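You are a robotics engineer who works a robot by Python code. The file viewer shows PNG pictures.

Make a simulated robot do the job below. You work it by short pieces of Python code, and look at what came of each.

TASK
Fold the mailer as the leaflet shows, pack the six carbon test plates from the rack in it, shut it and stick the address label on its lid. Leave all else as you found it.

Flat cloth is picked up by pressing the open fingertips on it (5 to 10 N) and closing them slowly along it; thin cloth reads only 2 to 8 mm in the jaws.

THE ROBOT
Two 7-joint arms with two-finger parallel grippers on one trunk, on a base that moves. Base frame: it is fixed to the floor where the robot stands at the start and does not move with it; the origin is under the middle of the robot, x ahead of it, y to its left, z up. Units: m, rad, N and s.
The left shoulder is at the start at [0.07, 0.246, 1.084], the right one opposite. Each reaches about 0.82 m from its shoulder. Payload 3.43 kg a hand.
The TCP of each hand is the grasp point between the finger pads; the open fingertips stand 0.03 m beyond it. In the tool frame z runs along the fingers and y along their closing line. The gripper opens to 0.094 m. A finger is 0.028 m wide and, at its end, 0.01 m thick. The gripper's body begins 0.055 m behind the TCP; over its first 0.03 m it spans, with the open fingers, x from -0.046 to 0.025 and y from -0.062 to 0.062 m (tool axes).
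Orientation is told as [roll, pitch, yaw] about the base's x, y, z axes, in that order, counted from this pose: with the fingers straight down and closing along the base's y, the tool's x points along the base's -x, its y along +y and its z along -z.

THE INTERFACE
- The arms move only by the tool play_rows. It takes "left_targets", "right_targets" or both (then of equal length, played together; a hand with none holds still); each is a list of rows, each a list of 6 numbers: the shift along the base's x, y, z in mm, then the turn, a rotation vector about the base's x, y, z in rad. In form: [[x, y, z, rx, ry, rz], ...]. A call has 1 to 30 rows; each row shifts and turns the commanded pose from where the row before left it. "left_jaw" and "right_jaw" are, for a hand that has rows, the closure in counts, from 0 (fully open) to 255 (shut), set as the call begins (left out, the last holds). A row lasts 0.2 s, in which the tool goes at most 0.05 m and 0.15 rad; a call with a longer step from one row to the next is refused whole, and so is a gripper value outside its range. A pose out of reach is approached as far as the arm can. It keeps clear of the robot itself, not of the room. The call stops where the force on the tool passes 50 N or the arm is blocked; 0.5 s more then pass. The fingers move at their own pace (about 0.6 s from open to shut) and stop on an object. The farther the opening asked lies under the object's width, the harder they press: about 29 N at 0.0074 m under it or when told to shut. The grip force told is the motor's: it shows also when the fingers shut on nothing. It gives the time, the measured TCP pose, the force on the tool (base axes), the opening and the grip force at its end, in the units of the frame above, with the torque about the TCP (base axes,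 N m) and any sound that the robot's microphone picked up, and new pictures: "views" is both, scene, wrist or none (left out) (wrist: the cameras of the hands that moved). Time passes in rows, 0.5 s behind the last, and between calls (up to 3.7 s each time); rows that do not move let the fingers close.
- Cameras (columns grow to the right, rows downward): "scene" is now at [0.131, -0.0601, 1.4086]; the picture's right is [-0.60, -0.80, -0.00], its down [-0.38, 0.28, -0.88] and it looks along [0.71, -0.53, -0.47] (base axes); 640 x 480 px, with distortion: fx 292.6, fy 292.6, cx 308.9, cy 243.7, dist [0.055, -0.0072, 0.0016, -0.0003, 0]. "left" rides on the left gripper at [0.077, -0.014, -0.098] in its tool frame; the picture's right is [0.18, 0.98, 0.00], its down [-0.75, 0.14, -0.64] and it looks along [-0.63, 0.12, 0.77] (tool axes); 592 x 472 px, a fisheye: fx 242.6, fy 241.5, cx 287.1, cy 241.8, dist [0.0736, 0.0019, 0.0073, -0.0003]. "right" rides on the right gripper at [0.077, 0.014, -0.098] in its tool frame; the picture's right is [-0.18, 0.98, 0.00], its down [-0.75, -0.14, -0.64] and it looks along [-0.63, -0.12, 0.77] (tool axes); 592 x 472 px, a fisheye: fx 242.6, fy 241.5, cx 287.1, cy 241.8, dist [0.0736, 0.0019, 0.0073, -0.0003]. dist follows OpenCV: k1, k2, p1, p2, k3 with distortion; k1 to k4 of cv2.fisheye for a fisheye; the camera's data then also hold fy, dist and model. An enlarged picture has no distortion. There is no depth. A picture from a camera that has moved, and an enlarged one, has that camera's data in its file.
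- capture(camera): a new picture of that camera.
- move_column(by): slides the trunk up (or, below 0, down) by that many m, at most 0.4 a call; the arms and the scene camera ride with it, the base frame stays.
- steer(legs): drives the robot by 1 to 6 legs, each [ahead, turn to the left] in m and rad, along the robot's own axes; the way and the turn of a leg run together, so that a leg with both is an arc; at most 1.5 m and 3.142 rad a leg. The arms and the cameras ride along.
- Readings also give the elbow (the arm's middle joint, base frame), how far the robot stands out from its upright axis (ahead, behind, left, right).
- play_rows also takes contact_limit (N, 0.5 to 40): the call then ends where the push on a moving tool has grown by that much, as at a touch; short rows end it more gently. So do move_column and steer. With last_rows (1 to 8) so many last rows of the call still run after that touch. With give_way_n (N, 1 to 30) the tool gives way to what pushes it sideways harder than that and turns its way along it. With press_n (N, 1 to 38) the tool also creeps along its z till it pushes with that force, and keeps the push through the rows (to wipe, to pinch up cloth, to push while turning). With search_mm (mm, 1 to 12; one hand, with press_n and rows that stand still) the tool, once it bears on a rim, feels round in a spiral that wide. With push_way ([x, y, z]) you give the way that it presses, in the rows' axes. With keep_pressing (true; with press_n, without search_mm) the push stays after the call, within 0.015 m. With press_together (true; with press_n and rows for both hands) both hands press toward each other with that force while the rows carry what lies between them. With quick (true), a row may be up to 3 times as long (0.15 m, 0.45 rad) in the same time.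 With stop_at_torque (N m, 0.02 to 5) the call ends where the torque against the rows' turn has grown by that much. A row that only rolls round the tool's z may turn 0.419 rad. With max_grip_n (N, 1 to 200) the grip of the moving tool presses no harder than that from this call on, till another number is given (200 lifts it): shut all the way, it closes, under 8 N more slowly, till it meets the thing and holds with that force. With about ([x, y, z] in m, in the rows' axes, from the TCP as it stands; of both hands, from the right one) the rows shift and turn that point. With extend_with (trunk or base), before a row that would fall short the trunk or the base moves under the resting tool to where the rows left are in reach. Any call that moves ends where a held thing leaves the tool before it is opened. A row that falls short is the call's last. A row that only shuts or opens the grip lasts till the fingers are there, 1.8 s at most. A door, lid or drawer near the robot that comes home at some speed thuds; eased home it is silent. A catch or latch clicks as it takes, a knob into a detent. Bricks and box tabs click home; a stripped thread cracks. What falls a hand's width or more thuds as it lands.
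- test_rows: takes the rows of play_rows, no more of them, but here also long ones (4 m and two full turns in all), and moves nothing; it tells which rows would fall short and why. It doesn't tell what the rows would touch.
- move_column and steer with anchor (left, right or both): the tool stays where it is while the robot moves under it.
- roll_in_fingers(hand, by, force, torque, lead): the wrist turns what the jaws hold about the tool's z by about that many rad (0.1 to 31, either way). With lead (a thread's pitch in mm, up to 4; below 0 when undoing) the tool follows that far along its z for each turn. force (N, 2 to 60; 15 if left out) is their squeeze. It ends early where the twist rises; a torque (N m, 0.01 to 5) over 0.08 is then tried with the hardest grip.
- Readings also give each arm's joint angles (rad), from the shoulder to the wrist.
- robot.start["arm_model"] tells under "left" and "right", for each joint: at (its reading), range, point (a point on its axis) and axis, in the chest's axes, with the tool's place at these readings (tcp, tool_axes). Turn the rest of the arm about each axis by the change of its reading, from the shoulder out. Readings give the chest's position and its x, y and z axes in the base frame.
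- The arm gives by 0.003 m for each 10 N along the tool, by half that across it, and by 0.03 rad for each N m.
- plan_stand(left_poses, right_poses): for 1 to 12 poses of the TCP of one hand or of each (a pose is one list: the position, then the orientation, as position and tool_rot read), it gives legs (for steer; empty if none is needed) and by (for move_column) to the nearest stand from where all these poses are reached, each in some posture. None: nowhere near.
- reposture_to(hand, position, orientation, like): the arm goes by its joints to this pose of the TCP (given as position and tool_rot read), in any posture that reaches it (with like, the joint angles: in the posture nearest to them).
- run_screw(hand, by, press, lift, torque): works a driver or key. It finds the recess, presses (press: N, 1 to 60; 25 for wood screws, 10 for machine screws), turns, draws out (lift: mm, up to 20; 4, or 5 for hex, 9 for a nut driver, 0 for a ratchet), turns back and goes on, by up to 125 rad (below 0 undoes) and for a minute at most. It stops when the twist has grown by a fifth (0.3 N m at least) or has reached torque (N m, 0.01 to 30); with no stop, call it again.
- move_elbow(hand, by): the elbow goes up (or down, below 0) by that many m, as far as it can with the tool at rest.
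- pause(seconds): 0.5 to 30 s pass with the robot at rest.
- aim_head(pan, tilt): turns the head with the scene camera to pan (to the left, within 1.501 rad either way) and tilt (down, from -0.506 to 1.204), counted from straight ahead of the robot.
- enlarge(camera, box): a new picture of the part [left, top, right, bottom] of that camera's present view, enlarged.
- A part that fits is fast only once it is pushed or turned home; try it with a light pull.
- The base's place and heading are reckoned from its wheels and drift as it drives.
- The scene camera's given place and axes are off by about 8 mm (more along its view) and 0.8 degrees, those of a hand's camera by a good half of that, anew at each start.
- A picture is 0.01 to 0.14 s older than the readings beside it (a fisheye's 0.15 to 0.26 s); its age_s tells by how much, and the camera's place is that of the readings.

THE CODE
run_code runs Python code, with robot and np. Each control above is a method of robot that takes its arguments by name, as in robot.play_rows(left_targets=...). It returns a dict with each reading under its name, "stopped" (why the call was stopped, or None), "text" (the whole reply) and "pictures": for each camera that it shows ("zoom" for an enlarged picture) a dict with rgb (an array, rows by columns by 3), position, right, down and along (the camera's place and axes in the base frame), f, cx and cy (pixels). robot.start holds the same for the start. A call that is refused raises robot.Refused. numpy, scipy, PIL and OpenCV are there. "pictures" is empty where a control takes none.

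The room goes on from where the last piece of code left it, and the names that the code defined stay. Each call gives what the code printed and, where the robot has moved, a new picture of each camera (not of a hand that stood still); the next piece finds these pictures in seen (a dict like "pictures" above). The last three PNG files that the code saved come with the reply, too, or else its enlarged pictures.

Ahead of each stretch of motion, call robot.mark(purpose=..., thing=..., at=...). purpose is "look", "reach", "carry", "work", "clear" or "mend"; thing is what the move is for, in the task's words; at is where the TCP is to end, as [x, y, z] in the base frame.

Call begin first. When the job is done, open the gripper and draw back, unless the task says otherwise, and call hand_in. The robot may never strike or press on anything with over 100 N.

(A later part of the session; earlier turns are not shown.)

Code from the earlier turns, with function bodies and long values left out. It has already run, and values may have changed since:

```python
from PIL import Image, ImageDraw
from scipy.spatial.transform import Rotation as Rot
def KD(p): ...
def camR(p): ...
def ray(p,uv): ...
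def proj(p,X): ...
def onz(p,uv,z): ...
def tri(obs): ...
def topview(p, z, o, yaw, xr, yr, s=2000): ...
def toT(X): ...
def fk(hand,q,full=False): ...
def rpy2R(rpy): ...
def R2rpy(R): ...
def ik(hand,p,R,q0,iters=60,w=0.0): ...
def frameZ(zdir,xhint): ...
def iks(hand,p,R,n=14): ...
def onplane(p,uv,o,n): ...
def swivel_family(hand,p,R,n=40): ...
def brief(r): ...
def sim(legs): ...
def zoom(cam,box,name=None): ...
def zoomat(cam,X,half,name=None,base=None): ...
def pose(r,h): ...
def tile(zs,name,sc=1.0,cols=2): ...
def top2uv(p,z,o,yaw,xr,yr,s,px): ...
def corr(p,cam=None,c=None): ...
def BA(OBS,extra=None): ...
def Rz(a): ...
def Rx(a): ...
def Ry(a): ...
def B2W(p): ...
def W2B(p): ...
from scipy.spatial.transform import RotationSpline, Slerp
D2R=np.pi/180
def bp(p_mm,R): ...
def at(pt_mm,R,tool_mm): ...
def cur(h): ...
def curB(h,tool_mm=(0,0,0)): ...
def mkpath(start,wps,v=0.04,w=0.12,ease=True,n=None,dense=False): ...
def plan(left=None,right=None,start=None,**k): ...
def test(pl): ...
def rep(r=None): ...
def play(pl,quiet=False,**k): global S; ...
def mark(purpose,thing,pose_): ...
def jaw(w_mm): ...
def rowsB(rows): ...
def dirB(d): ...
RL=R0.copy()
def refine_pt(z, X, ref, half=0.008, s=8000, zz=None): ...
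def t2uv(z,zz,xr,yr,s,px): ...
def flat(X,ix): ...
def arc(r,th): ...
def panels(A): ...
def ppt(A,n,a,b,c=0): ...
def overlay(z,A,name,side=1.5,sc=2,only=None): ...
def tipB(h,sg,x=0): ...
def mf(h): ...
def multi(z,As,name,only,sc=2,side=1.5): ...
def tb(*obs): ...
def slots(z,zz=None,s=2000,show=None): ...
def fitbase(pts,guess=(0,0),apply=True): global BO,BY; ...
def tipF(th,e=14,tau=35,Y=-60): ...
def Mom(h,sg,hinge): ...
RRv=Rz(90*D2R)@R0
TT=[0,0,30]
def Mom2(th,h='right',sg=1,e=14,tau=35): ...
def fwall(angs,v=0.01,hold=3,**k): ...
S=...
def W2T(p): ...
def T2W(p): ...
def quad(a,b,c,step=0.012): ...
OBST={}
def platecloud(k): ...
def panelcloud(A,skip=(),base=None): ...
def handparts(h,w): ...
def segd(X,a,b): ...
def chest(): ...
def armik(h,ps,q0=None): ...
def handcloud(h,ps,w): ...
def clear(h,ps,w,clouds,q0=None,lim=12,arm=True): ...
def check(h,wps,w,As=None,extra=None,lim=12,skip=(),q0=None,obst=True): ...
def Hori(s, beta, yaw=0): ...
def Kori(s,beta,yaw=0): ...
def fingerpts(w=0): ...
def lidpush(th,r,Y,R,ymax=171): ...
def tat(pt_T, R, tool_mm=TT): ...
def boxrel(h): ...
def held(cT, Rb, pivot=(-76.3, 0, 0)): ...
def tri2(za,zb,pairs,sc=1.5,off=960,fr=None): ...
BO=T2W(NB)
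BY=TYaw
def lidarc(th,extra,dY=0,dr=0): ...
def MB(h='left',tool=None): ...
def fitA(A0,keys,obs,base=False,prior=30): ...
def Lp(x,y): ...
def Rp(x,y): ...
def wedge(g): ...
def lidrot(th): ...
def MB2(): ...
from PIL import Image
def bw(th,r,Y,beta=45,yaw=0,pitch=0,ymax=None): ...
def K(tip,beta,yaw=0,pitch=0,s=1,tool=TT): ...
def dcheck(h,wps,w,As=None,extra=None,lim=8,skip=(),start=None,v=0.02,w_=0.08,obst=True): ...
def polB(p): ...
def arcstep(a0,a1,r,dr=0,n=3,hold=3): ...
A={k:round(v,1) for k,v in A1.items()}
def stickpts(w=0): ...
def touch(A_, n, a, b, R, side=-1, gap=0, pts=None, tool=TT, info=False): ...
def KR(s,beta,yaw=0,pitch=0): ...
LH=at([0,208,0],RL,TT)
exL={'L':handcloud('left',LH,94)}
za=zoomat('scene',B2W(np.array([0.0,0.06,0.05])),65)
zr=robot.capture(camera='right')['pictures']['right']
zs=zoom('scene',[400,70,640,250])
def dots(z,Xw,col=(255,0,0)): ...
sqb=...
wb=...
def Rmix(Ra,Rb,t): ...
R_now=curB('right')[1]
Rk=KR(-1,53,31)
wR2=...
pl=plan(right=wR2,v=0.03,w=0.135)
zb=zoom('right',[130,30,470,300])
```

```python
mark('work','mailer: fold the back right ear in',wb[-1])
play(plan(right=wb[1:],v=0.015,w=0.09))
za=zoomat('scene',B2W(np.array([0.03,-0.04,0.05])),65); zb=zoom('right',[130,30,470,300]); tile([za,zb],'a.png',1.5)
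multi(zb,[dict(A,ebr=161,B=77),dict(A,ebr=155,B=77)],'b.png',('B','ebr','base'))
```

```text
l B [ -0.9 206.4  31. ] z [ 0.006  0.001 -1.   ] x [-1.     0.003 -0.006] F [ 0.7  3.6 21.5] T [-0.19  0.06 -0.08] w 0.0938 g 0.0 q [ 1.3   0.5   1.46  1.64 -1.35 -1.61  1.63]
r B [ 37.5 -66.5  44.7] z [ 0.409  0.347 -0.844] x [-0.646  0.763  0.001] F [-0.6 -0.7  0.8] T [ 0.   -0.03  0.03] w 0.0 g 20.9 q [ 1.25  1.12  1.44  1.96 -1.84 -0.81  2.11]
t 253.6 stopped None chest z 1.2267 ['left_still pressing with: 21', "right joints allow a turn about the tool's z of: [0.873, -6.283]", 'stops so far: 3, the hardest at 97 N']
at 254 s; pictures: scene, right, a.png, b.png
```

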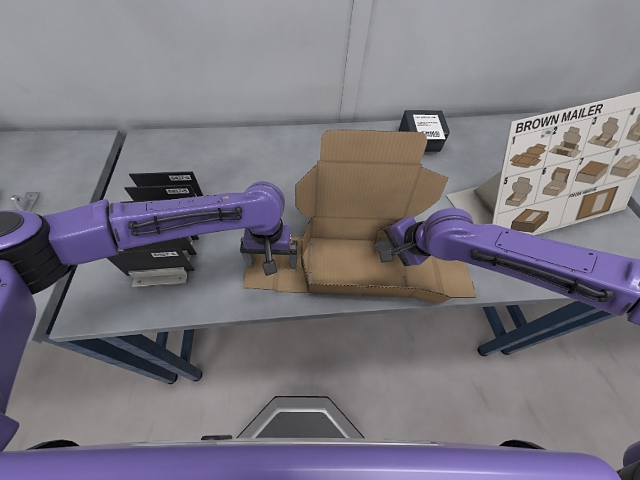

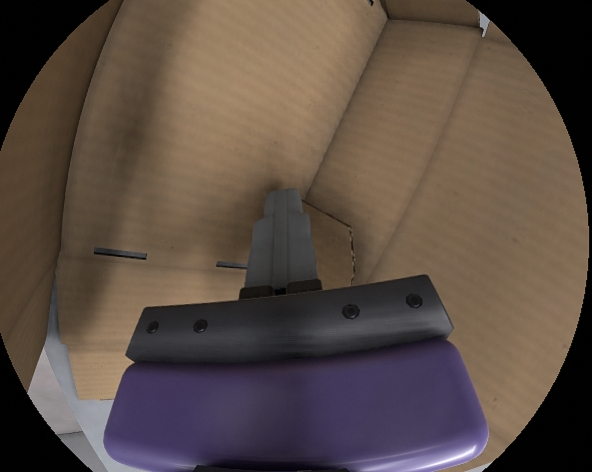

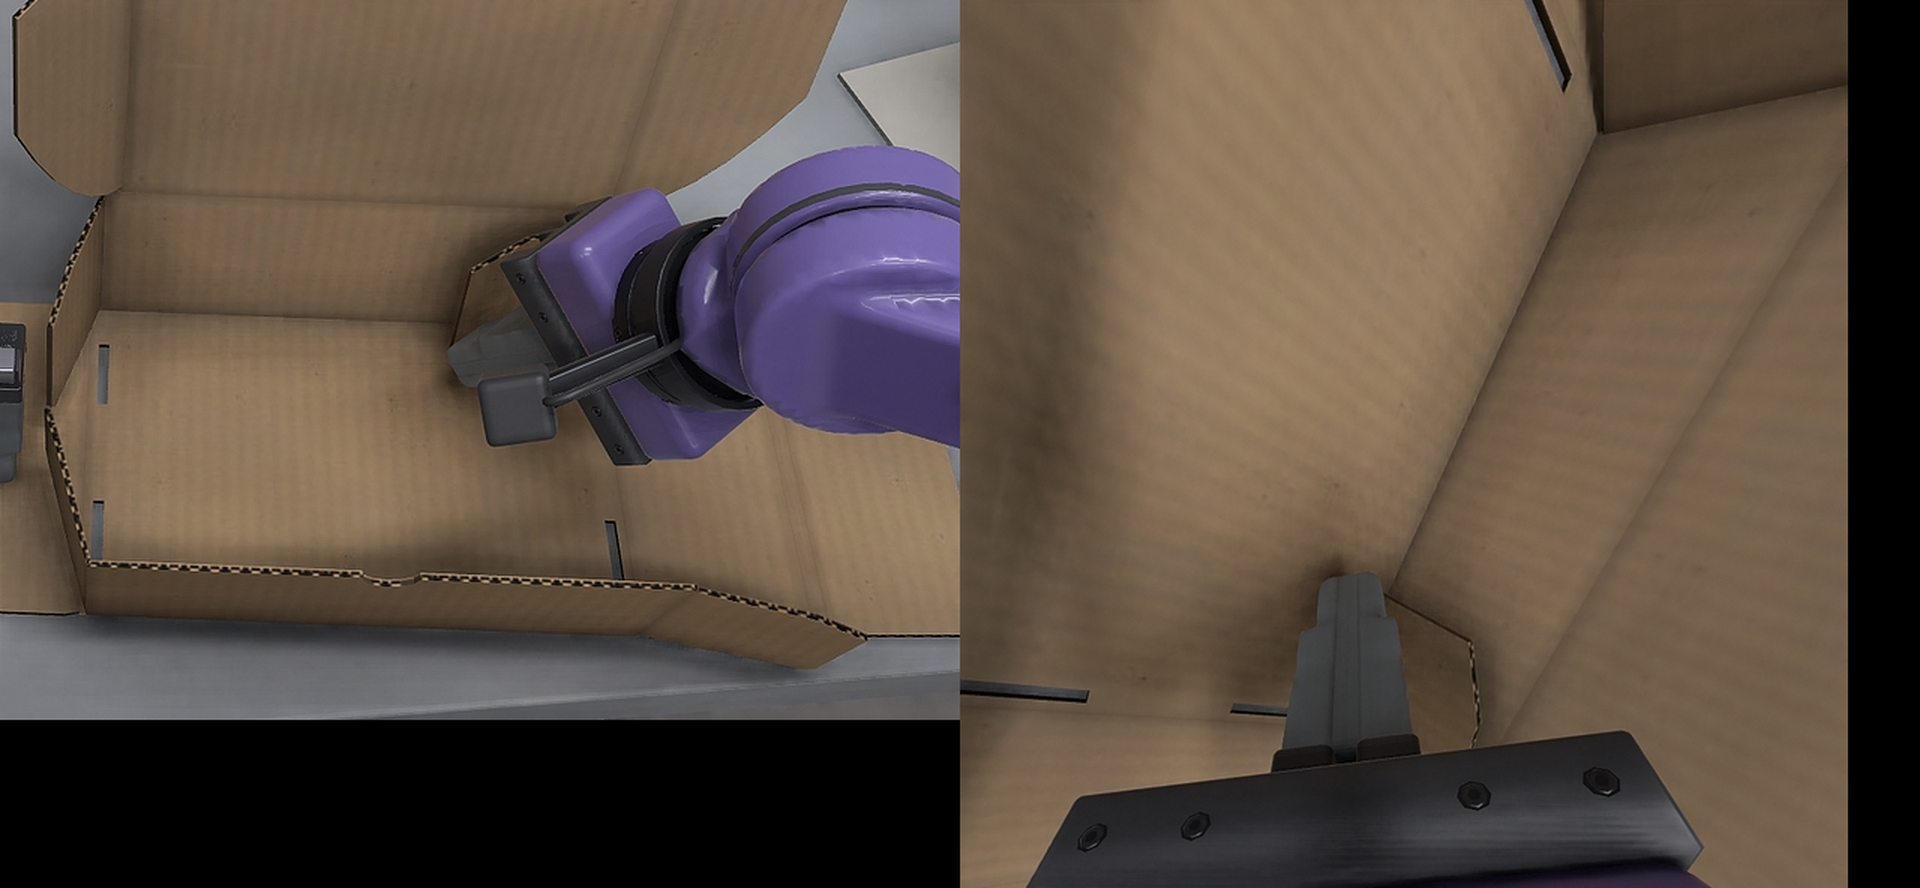

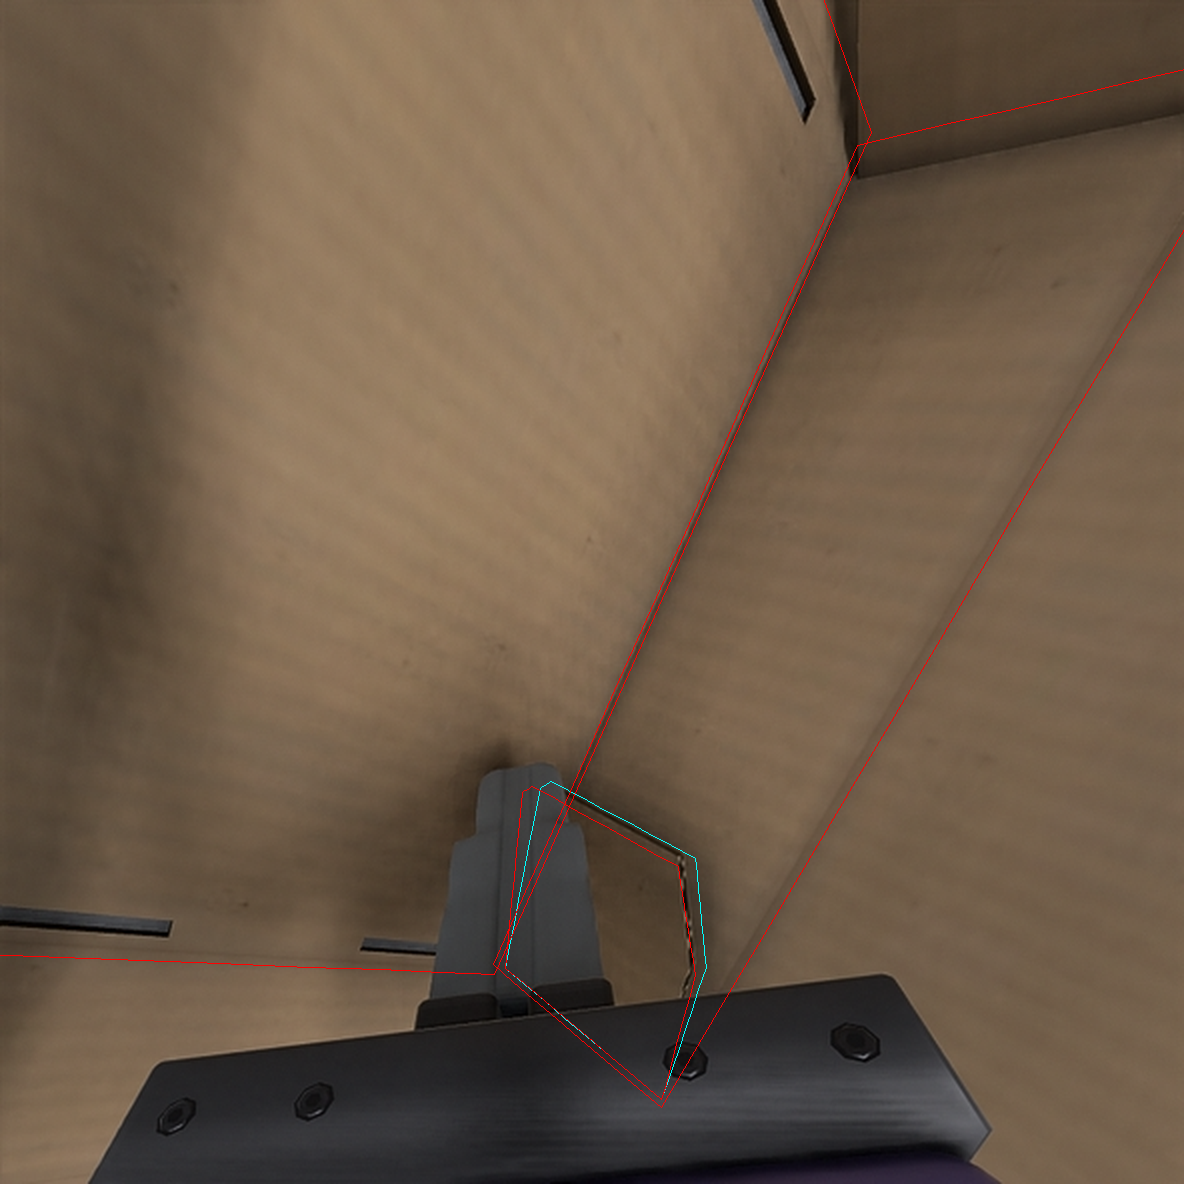

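```python
A2,x=fitA(dict(A,ebr=158,B=77),['B','ebr','ebl','efl','F'],[(za,Lp(472,270),'ebr',(55,-71.6,0)),(zb,Rp(1471,641),'ebr',(55,-71.6,0)),(za,Lp(104,196),'B',(72.6,115,0)),(za,Lp(91,564),'F',(-72.6,115,0)),(za,Lp(696,587),'F',(-72.6,-115,0)),
 (za,Lp(50,325),'ebl',(55,71.6,0)),(za,Lp(48,410),'efl',(-55,71.6,0)),(za,Lp(104,346),'base',(56,111.6,1.5)),(za,Lp(103,403),'base',(25,111.6,1.5)),(za,Lp(98,502),'base',(-25,111.6,1.5)),(za,Lp(610,521),'base',(-25,-111.6,1.5))],base=True)
z=zoomat('scene',B2W(np.array([0.0,0.0,0.0])),70); pts=slots(z); print(np.round(pts,1))
```

```text
{'B': 77.7, 'ebr': 160.9, 'ebl': 73.5, 'efl': 74.6, 'F': 81.8, 'dx': 1.5, 'dy': -0.4, 'dyaw': -0.4} res mm [0.8 2.6 1.8 0.7 0.  1.7 0.1 0.2 0.4 0.5 0.6]
[[ 42.9 111.5]
 [-36.4 112.1]]
at 254 s; pictures: 377_zoom.png
```

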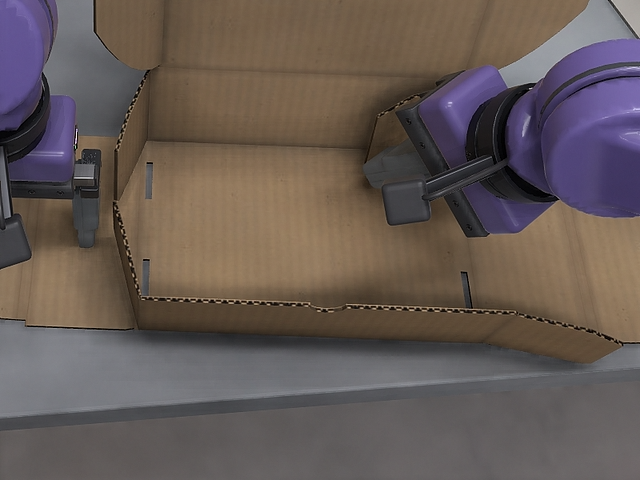

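```python
def shiftbase(dx,dy,dyaw):
    global BO,BY
    BO=B2W([dx/1000,dy/1000,0]); BY=BY+dyaw*D2R
shiftbase(*x[-3:]); A.update(B=75,F=82,ebl=73.5,efl=74.5)
sqf=[(-10,30,46,55,-2,-12,4),(20,26,46,55,0,-11,0),(55,22,45,58,0,-6,0),(85,18,45,62,0,0,0),(112,16,52,70,0,5,0),(132,15,57,76,0,8,0),(147,15,58,78,0,9,0),(160,15,58,79,0,10,0)]
wf=[touch(dict(A,efr=e,F=F_),'efr',-a,-b,KR(-1,be,ya,pi),gap=g,info=True) for (e,a,b,be,ya,pi,g),F_ in zip(sqf,(80,83,85,85,85,85,85,84))]
wret=[wb[7],wb[5],wb[4],wb[3],K([28,-158,33],50,20,s=-1),K([-25,-203,42],53,10,-5,s=-1),K([-102,-209,37],55,2,-10,s=-1),K([-124,-184,28],55,-2,-12,s=-1)]
dcheck('right',wret[4:]+wf[:1],0,dict(A,ebr=86),extra=exL,lim=20,start=wb[3])
pl1=plan(right=wret+wf[:1],v=0.026,w=0.12); pl2=plan(right=wf[1:],start={'right':wf[0]},v=0.016,w=0.09)
r=robot.test_rows(right_targets=(pl1['right_targets']+pl2['right_targets'])[:30]); print(r['text'])
if 'every row' in r['text']:
    mark('reach','mailer: front right ear',wf[0]); play(pl1,quiet=True)
    mark('work','mailer: fold the front right ear in',wf[-1]); play(plan(right=wf[1:],v=0.016,w=0.09))
    za=zoomat('scene',B2W(np.array([0.0,-0.04,0.05])),65); zb=zoom('right',[100,0,500,320]); tile([za,zb],'a.png',1.5)
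```

```text
efr -10 tip [-113. -156.   22.] contact [-43. -71.] tool pt [-14. -16.   3.]
efr 20 tip [ -80. -164.   24.] contact [-33. -43.] tool pt [-14.  10.  30.]
efr 55 tip [ -51. -154.   23.] contact [-28. -52.] tool pt [-14.  10.  30.]
efr 85 tip [ -34. -130.   20.] contact [-21. -59.] tool pt [-14.  10.  30.]
efr 112 tip [ -24. -110.   19.] contact [-22. -43.] tool pt [14. 10. 30.]
efr 132 tip [-24. -90.  18.] contact [-21. -54.] tool pt [14. 10. 30.]
efr 147 tip [-31. -76.  17.] contact [-20. -59.] tool pt [14. 10. 30.]
efr 160 tip [-42. -66.  17.] contact [-21. -63.] tool pt [14. 10. 30.]
right 15 pts noik 0 q_end [ 1.1   1.69  1.44  2.16 -0.99 -0.78  0.22] tip+/ebr:3@0 fing+/ebr:7@0 fing-/efr:7@14 tip-/ebr:9@0 tip+/efr:10@11 fing+/efr:10@14 tip-/efr:10@14 fing-/ebr:17@0
every row is in reach
l B [ -3.7 206.5  31. ] z [ 0.005  0.001 -1.   ] x [-1.    -0.01  -0.005] F [ 0.7  4.5 21.4] T [-0.15  0.07  0.  ] w 0.0938 g 0.1 q [ 1.3   0.5   1.46  1.63 -1.36 -1.61  1.63]
r B [-37.5 -73.4  47.3] z [-0.172  0.191 -0.966] x [-0.985  0.001  0.175] F [-0.7 -1.   0. ] T [0.01 0.04 0.04] w 0.0 g 20.8 q [ 1.32  1.    1.45  1.85 -1.1  -1.49  1.29]
t 260.2 stopped None chest z 1.2291 ['left_still pressing with: 21', "right joints allow a turn about the tool's z of: [1.745, -4.363]", 'stops so far: 3, the hardest at 97 N']
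at 260 s; pictures: scene, right, a.png
```

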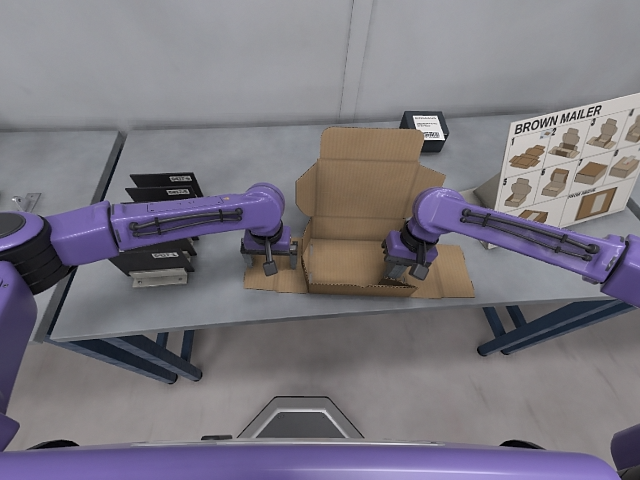

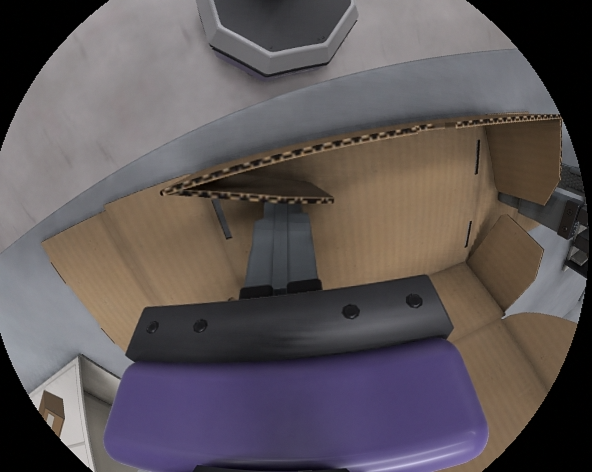

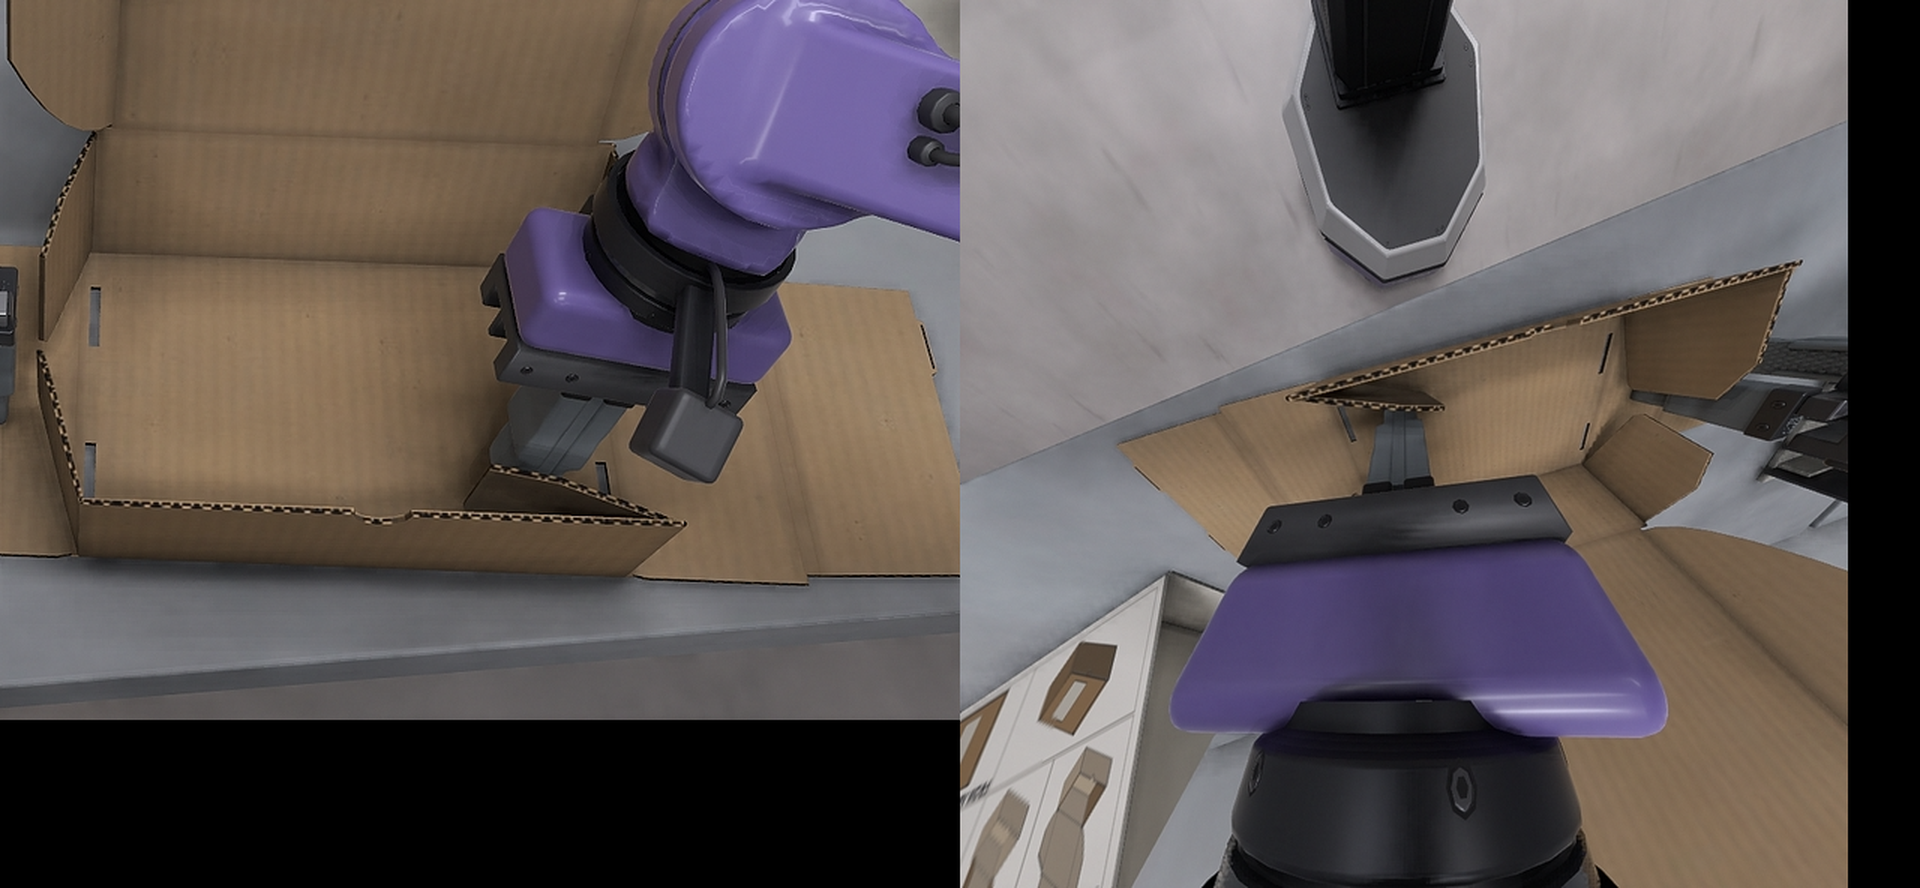

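```python
def Fpinch(F_,Y,depth_z,off=0):
    # hand in the front wall's plane, fingertips depth_z up the wall from its hinge
    Rr=Ry((F_-90)*D2R); hinge=np.array([-76.3,Y,-1.5])
    return at(hinge+Rr@[off,0,depth_z],Rr@RRv,TT)
pre=Fpinch(82,-55,92); Rp_=Rz(-BY)@pre[1]; Rk=KR(-1,66,0)
wret=[wf[6],wf[5],wf[4],wf[3],K([-38,-146,45],66,0,s=-1),at([-52,-138,92],Rmix(Rk,Rp_,0.3),TT),at([-78,-90,100],Rmix(Rk,Rp_,0.75),TT),pre]
dcheck('right',wret[4:],0,dict(A,ebr=88,efr=86),extra={'L':handcloud('left',cur('left'),94)},lim=20,start=wf[3])
pl=plan(right=wret,v=0.028,w=0.135); r=robot.test_rows(**pl); print(len(pl['right_targets']),r['text'])
if 'every row' in r['text']:
    mark('reach','mailer: front wall, to hold it',Fpinch(82,-55,4)); play(pl)
    za=zoomat('scene',B2W(np.array([0.0,-0.04,0.05])),70); zb=zoom('right',[60,0,540,380]); tile([za,zb],'a.png',1.5)
```

```text
right 25 pts noik 0 q_end [ 1.32  1.11  1.58  2.35 -1.39 -1.76  0.26] tip+/efr:4@0 fing+/efr:5@0 tip-/efr:11@0 tip-/or:17@0 any/table:19@0 fing-/efr:19@0 tip+/F:19@24 tip-/F:19@24
18 every row is in reach
l B [ -3.7 206.5  31. ] z [ 0.005  0.001 -1.   ] x [-1.    -0.01  -0.005] F [ 0.1  4.2 20.2] T [-0.16  0.09  0.06] w 0.0938 g 0.1 q [ 1.3   0.5   1.46  1.63 -1.36 -1.61  1.63]
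r B [-92.8 -54.2 117.3] z [ 0.139 -0.005 -0.99 ] x [ 0.002 -1.     0.005] F [-0.4  0.3  0.1] T [ 0.01 -0.02  0.01] w 0.0 g 20.8 q [ 1.34  1.1   1.56  2.34 -1.4  -1.75  0.26]
t 264.3 stopped None chest z 1.2301 ['left_still pressing with: 21', "right joints allow a turn about the tool's z of: [2.618, -3.316]", 'stops so far: 3, the hardest at 97 N']
at 264 s; pictures: scene, right, a.png
```

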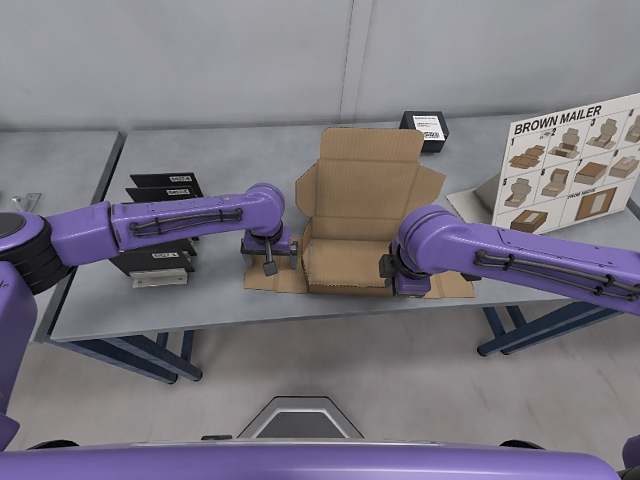

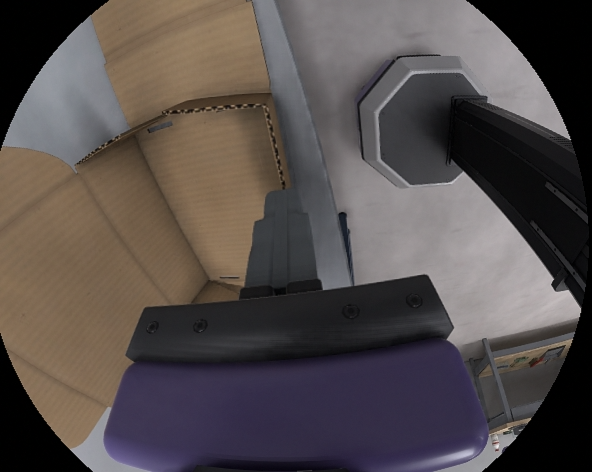

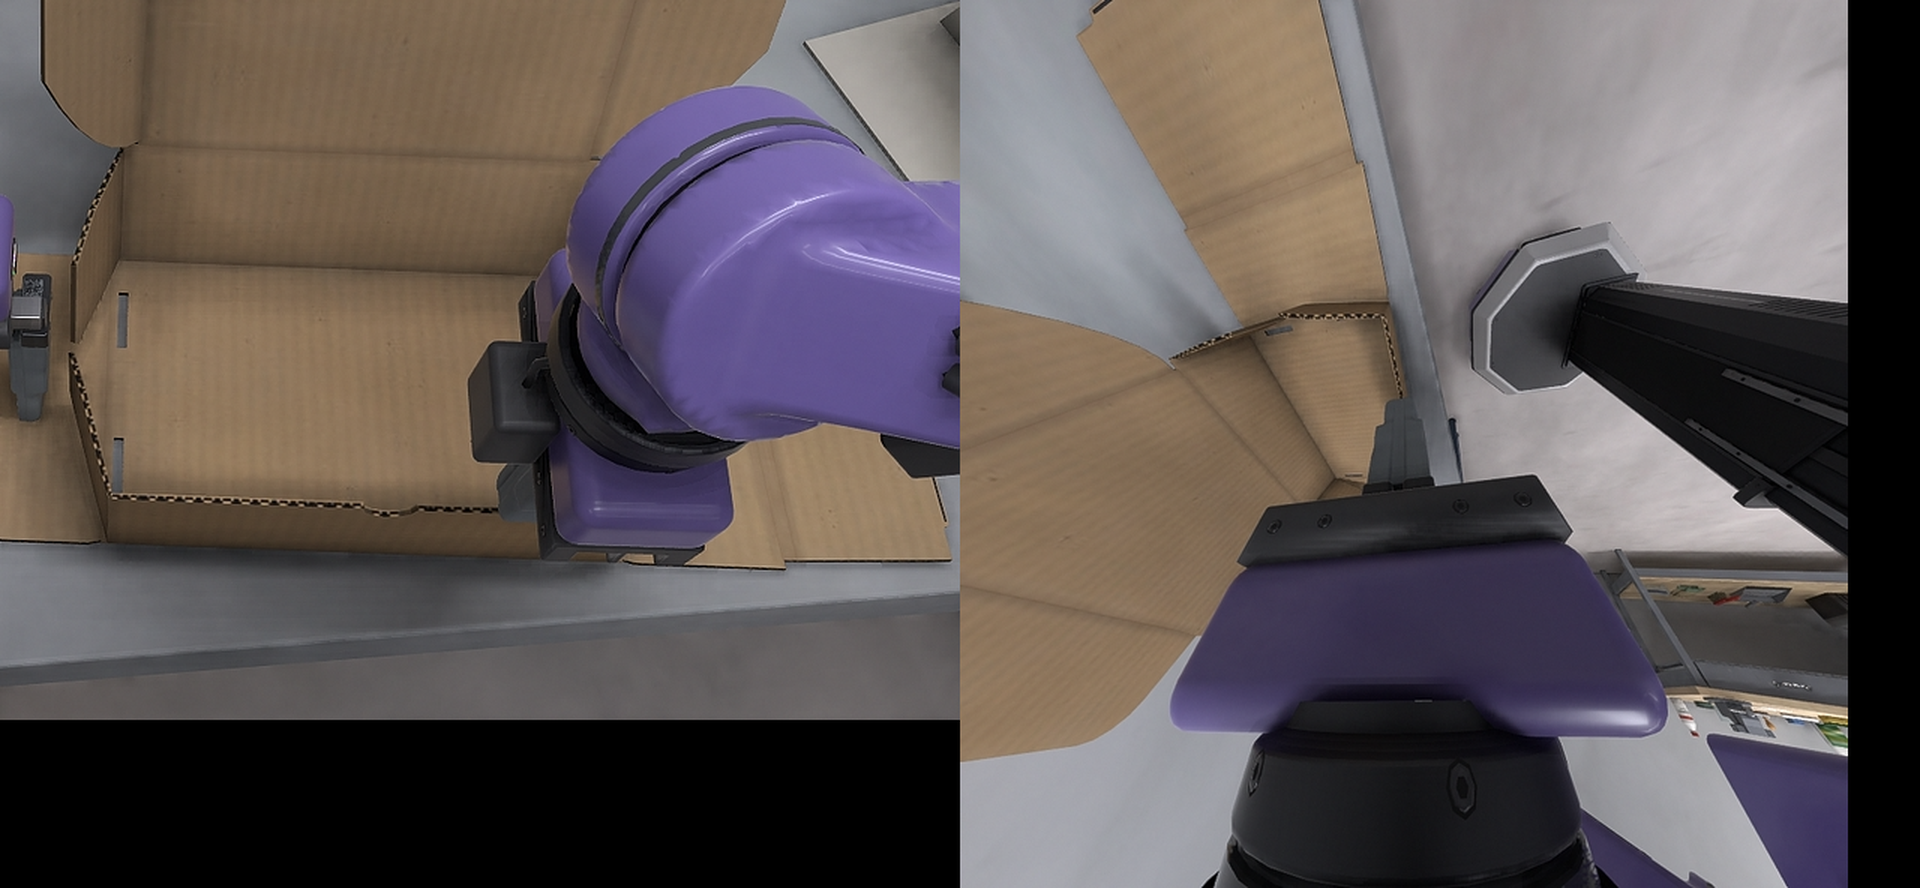

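```python
zb=zoom('right',[60,70,330,230]); z2=zoomat('scene',B2W(np.array([0.05,0.0,0.14])),95)
multi(zb,[dict(A,ebr=90,efr=90,B=72,F=82),dict(A,ebr=100,efr=100,B=72,F=82)],'b.png',('B','ebr','base','F','efr'))
multi(z2,[dict(A,B=72)],'c.png',('B','ebl','base','F','efl','lid','tuck','wl','wr'))
```

```text
at 264 s; pictures: b.png, c.png
```

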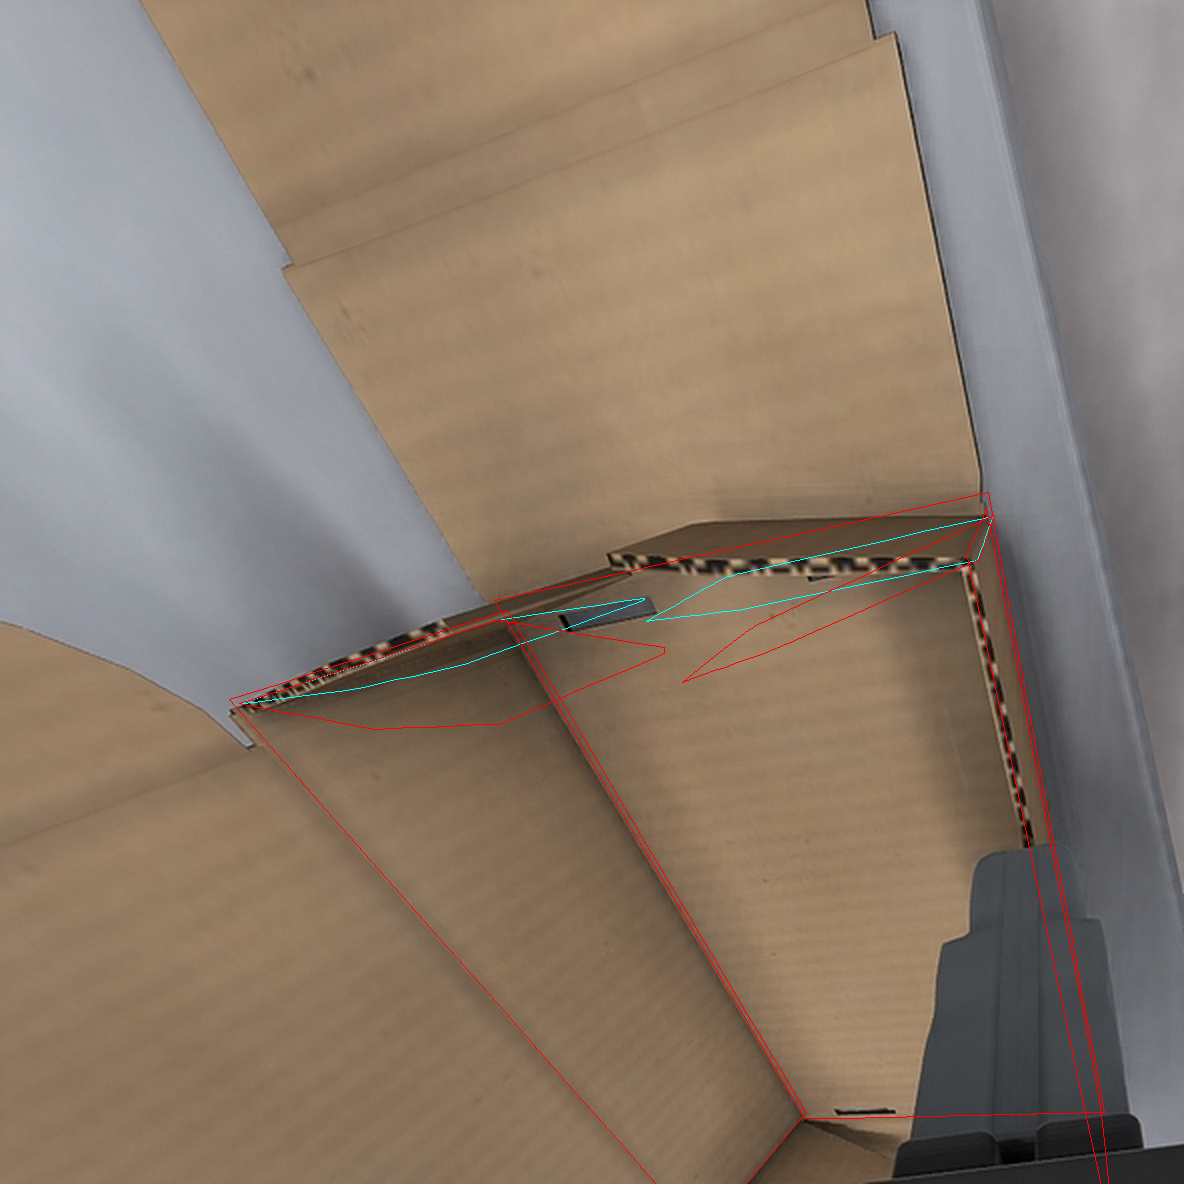

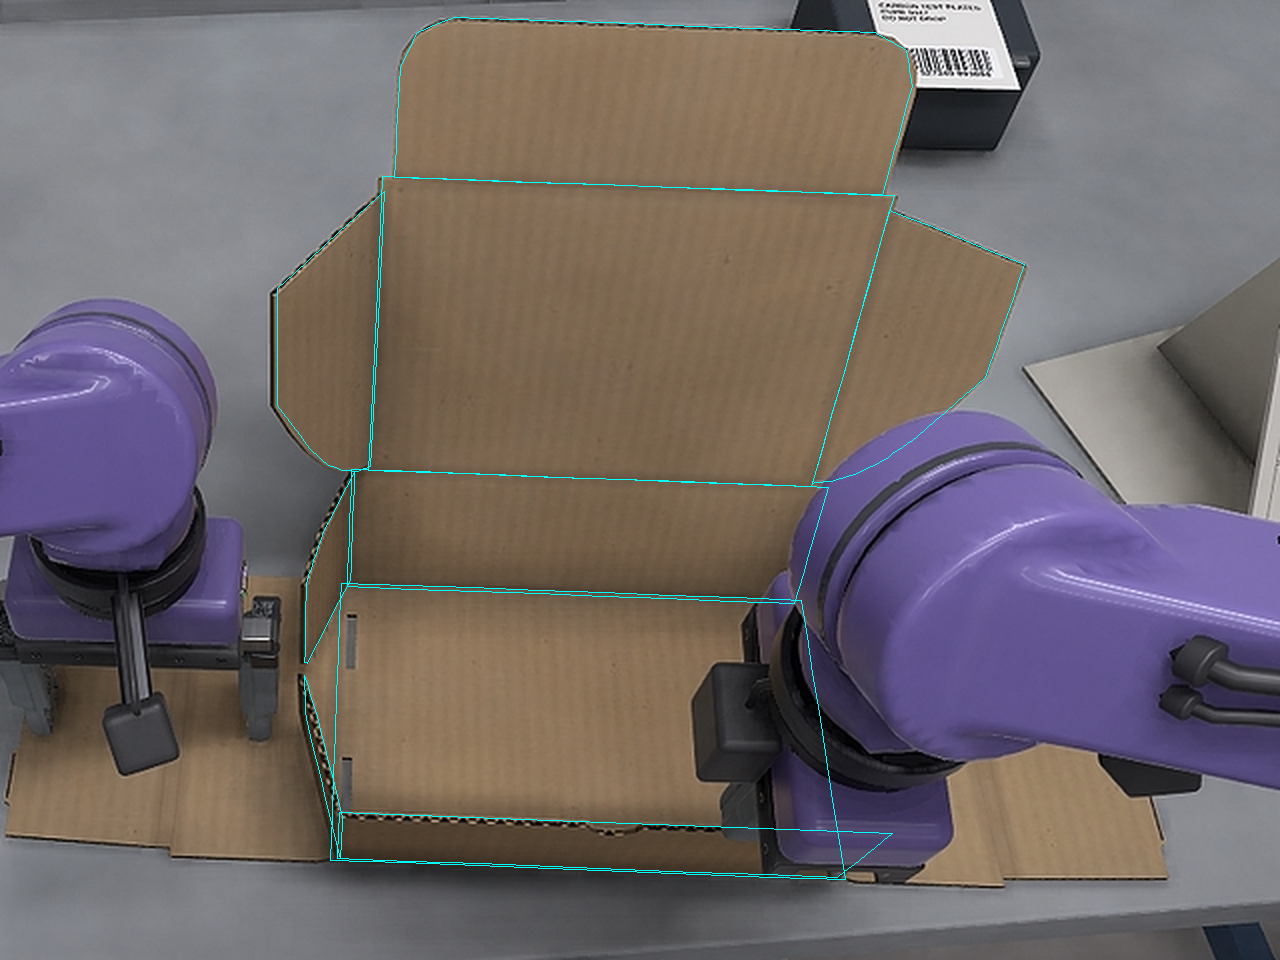

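```python
A.update(B=72,F=81,ebr=84.5,efr=80,ebl=73,efl=73.5,wl=47)
PIN=Fpinch(81,-55,6)
wL1=[at([-6,210,20],RL,TT),at([-12,222,42],RL,TT)]
wL2=[K([-24,255,50],72,4),K([-32,281,46],52,10)]
dcheck('left',wL1,94,A,lim=25); dcheck('left',wL2,0,A,lim=40,start=wL1[-1])
mark('reach','mailer: front wall, to hold it',PIN)
play(plan(left=wL1,right=[Fpinch(81.5,-55,60),PIN],v=0.025),right_jaw=jaw(28))
```

```text
left 5 pts noik 0 q_end [ 1.37  0.59  1.48  1.75 -1.26 -1.68  1.67] tip+/il:2@0 tip-/ol:2@0 any/table:4@0 fing-/ebl:8@0 fing-/efl:8@0 tip-/efl:14@0 tip-/ebl:15@1 fing+/il:19@0 fing-/ol:19@0 body/ebl:23@0
left 12 pts noik 0 q_end [ 1.02  1.16  1.73  1.96 -1.16 -0.96  0.98] body/plate1:-3@11 sbox/plate1:33@11 sbox/plate2:35@11 body/plate2:36@9 fing+/plate1:37@11
l B [-11.1 222.   60.9] z [-0.01   0.002 -1.   ] x [-1.    -0.001  0.01 ] F [-0.1  0.  -0.1] T [-0.    0.03 -0.06] w 0.0941 g 0.1 q [ 1.38  0.58  1.45  1.74 -1.27 -1.65  1.65]
r B [-82.2 -56.2  34.6] z [ 0.157 -0.002 -0.988] x [-0.003 -1.     0.002] F [-0.8 -0.2  0.3] T [-0.02  0.01  0.  ] w 0.0282 g 0.2 q [ 1.19  1.05  1.46  2.22 -1.7  -1.55  0.18]
t 266.6 stopped None chest z 1.2273 ["left joints allow a turn about the tool's z of: [4.712, -1.396]", "right joints allow a turn about the tool's z of: [2.793, -3.142]", 'stops so far: 3, the hardest at 97 N']
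at 267 s; pictures: scene, right, left
```

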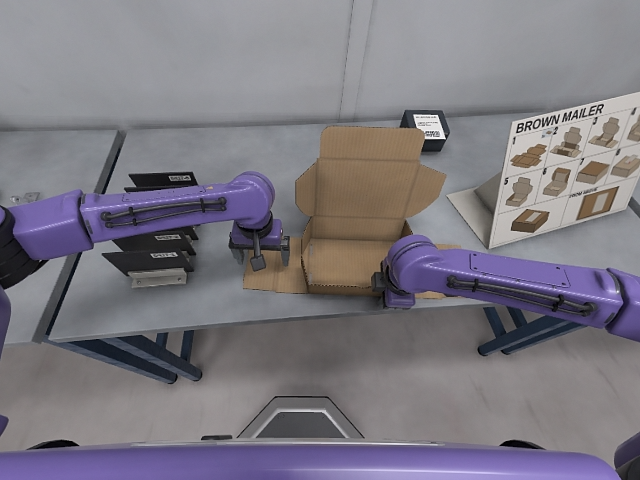

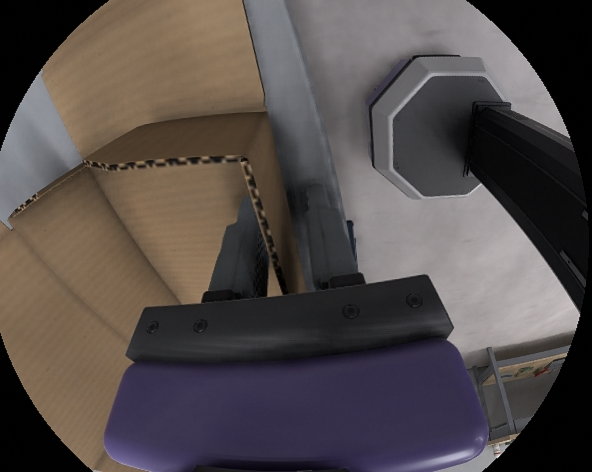

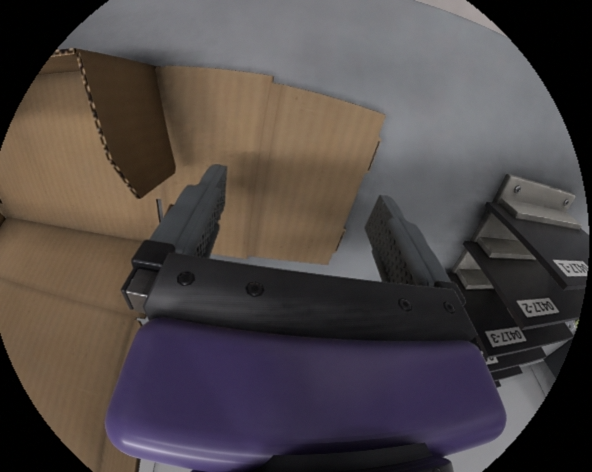

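```python
print(np.round(W2B(OBST['plate1']).min(0)*1000),np.round(W2B(OBST['plate1']).max(0)*1000))
def rollbase(phi,dY,piv=-118.2):
    Rr=Rx(phi*D2R); p=np.array([0,piv,-3.]); return Rr,p-Rr@p+[0,dY,0]
def moved(ps,base):
    p=W2B(ps[0])*1000; return bp(base[0]@p+base[1],base[0]@Rz(-BY)@ps[1])
bs=rollbase(10,-40)
cl=panelcloud(dict(A,**{'or':10}),base=bs); cl['R']=handcloud('right',moved(PIN,bs),7)
e=bs[0]@[0,268,-3]+bs[1]; print('edge',e)
wL2=[K([-20,240,62],80,2),K([-28,256,72],66,8)]
wL3=[K([-30,246,45],54,10),K([-30,228,24],47,8),K([-30,200,24],45,5)]
dcheck('left',wL2,0,A,lim=40); dcheck('left',wL3,0,None,extra=cl,lim=40,start=wL2[-1])
dcheck('right',[moved(PIN,rollbase(5,-20)),moved(PIN,bs)],7,None,lim=40,start=PIN)
for k in ('ir','wr','tuck'): print(k,min(np.linalg.norm(cl[k][:,None]-OBST['leaflet'][None],axis=2).min(1))*1000)
```

```text
[-50. 389.   0.] [-32. 536. 101.]
edge [  0.     222.1328  64.0629]
left 9 pts noik 0 q_end [ 1.25  1.01  1.63  2.   -1.25 -1.27  1.4 ] tip+/il:32@0 tip-/il:32@0 any/table:34@0 tip-/sl:35@0 tip-/ol:39@0
left 9 pts noik 0 q_end [ 0.98  0.96  1.7   1.87 -1.17 -0.85  0.88] fing-/il:-3@8 fing+/il:13@8 wrist/plate1:16@6 tip-/il:18@3 body/plate1:19@5 any/table:20@6 tip+/il:27@8 fore/plate1:37@7 body/il:38@8 wrist/plate2:39@6
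right 5 pts noik 0 q_end [ 1.16  1.31  1.52  2.26 -1.66 -1.25 -0.16] any/table:5@0
ir 26.175907601247253
wr 65.53952320080073
tuck 108.79675938795133
at 267 s; pictures: none, as the robot has not moved
```

```python
mark('reach','mailer: left side flap',wL2[-1])
pl=plan(left=wL2,v=0.025); pl['right_targets']=[[0]*6]*len(pl['left_targets'])
play(pl,left_jaw=255,right_jaw=255)
if 0.005<S['right_width']<0.009:
    PIN=cur('right')
    mark('work','mailer: tip the box to lift the left flap',moved(PIN,bs))
    play(plan(right=[moved(PIN,rollbase(3,-8)),moved(PIN,rollbase(7,-24)),moved(PIN,bs)],v=0.012,w=0.04))
    zb=zoom('left',[60,30,500,380]); za=zoomat('scene',B2W(np.array([0.0,0.08,0.07])),90); tile([za,zb],'a.png',1.5)
```

```text
l B [-29.  268.1 100.2] z [ 0.059 -0.4   -0.915] x [-0.991 -0.137 -0.004] F [-0.  -0.7 -0.7] T [ 0.    0.01 -0.03] w 0.0 g 22.4 q [ 1.25  1.    1.64  2.   -1.25 -1.28  1.4 ]
r B [-82.2 -56.2  34.7] z [ 0.157 -0.002 -0.988] x [-0.003 -1.     0.002] F [-0.2 -0.5  0.7] T [ 0.06 -0.01  0.06] w 0.0069 g 28.8 q [ 1.16  1.05  1.5   2.22 -1.7  -1.57  0.18]
t 268.3 stopped None chest z 1.2271 ["left joints allow a turn about the tool's z of: [4.363, -1.571]", "right joints allow a turn about the tool's z of: [2.793, -3.142]", 'stops so far: 3, the hardest at 97 N']
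l B [-29.2 268.2 100.2] z [ 0.059 -0.402 -0.914] x [-0.991 -0.137 -0.004] F [-0.1  0.6  0.6] T [0.01 0.02 0.02] w 0.0 g 21.6 q [ 1.25  1.    1.64  2.   -1.26 -1.28  1.4 ]
r B [ -82.2 -101.8   45.3] z [ 0.156  0.172 -0.973] x [-0.003 -0.985 -0.174] F [0.3 0.4 0.3] T [-0.22 -0.    0.01] w 0.0069 g 28.9 q [ 1.14  1.32  1.53  2.26 -1.65 -1.26 -0.16]
t 270.3 stopped None chest z 1.2271 ["right joints allow a turn about the tool's z of: [3.142, -2.793]", 'stops so far: 3, the hardest at 97 N']
at 270 s; pictures: scene, right, left, a.png
```

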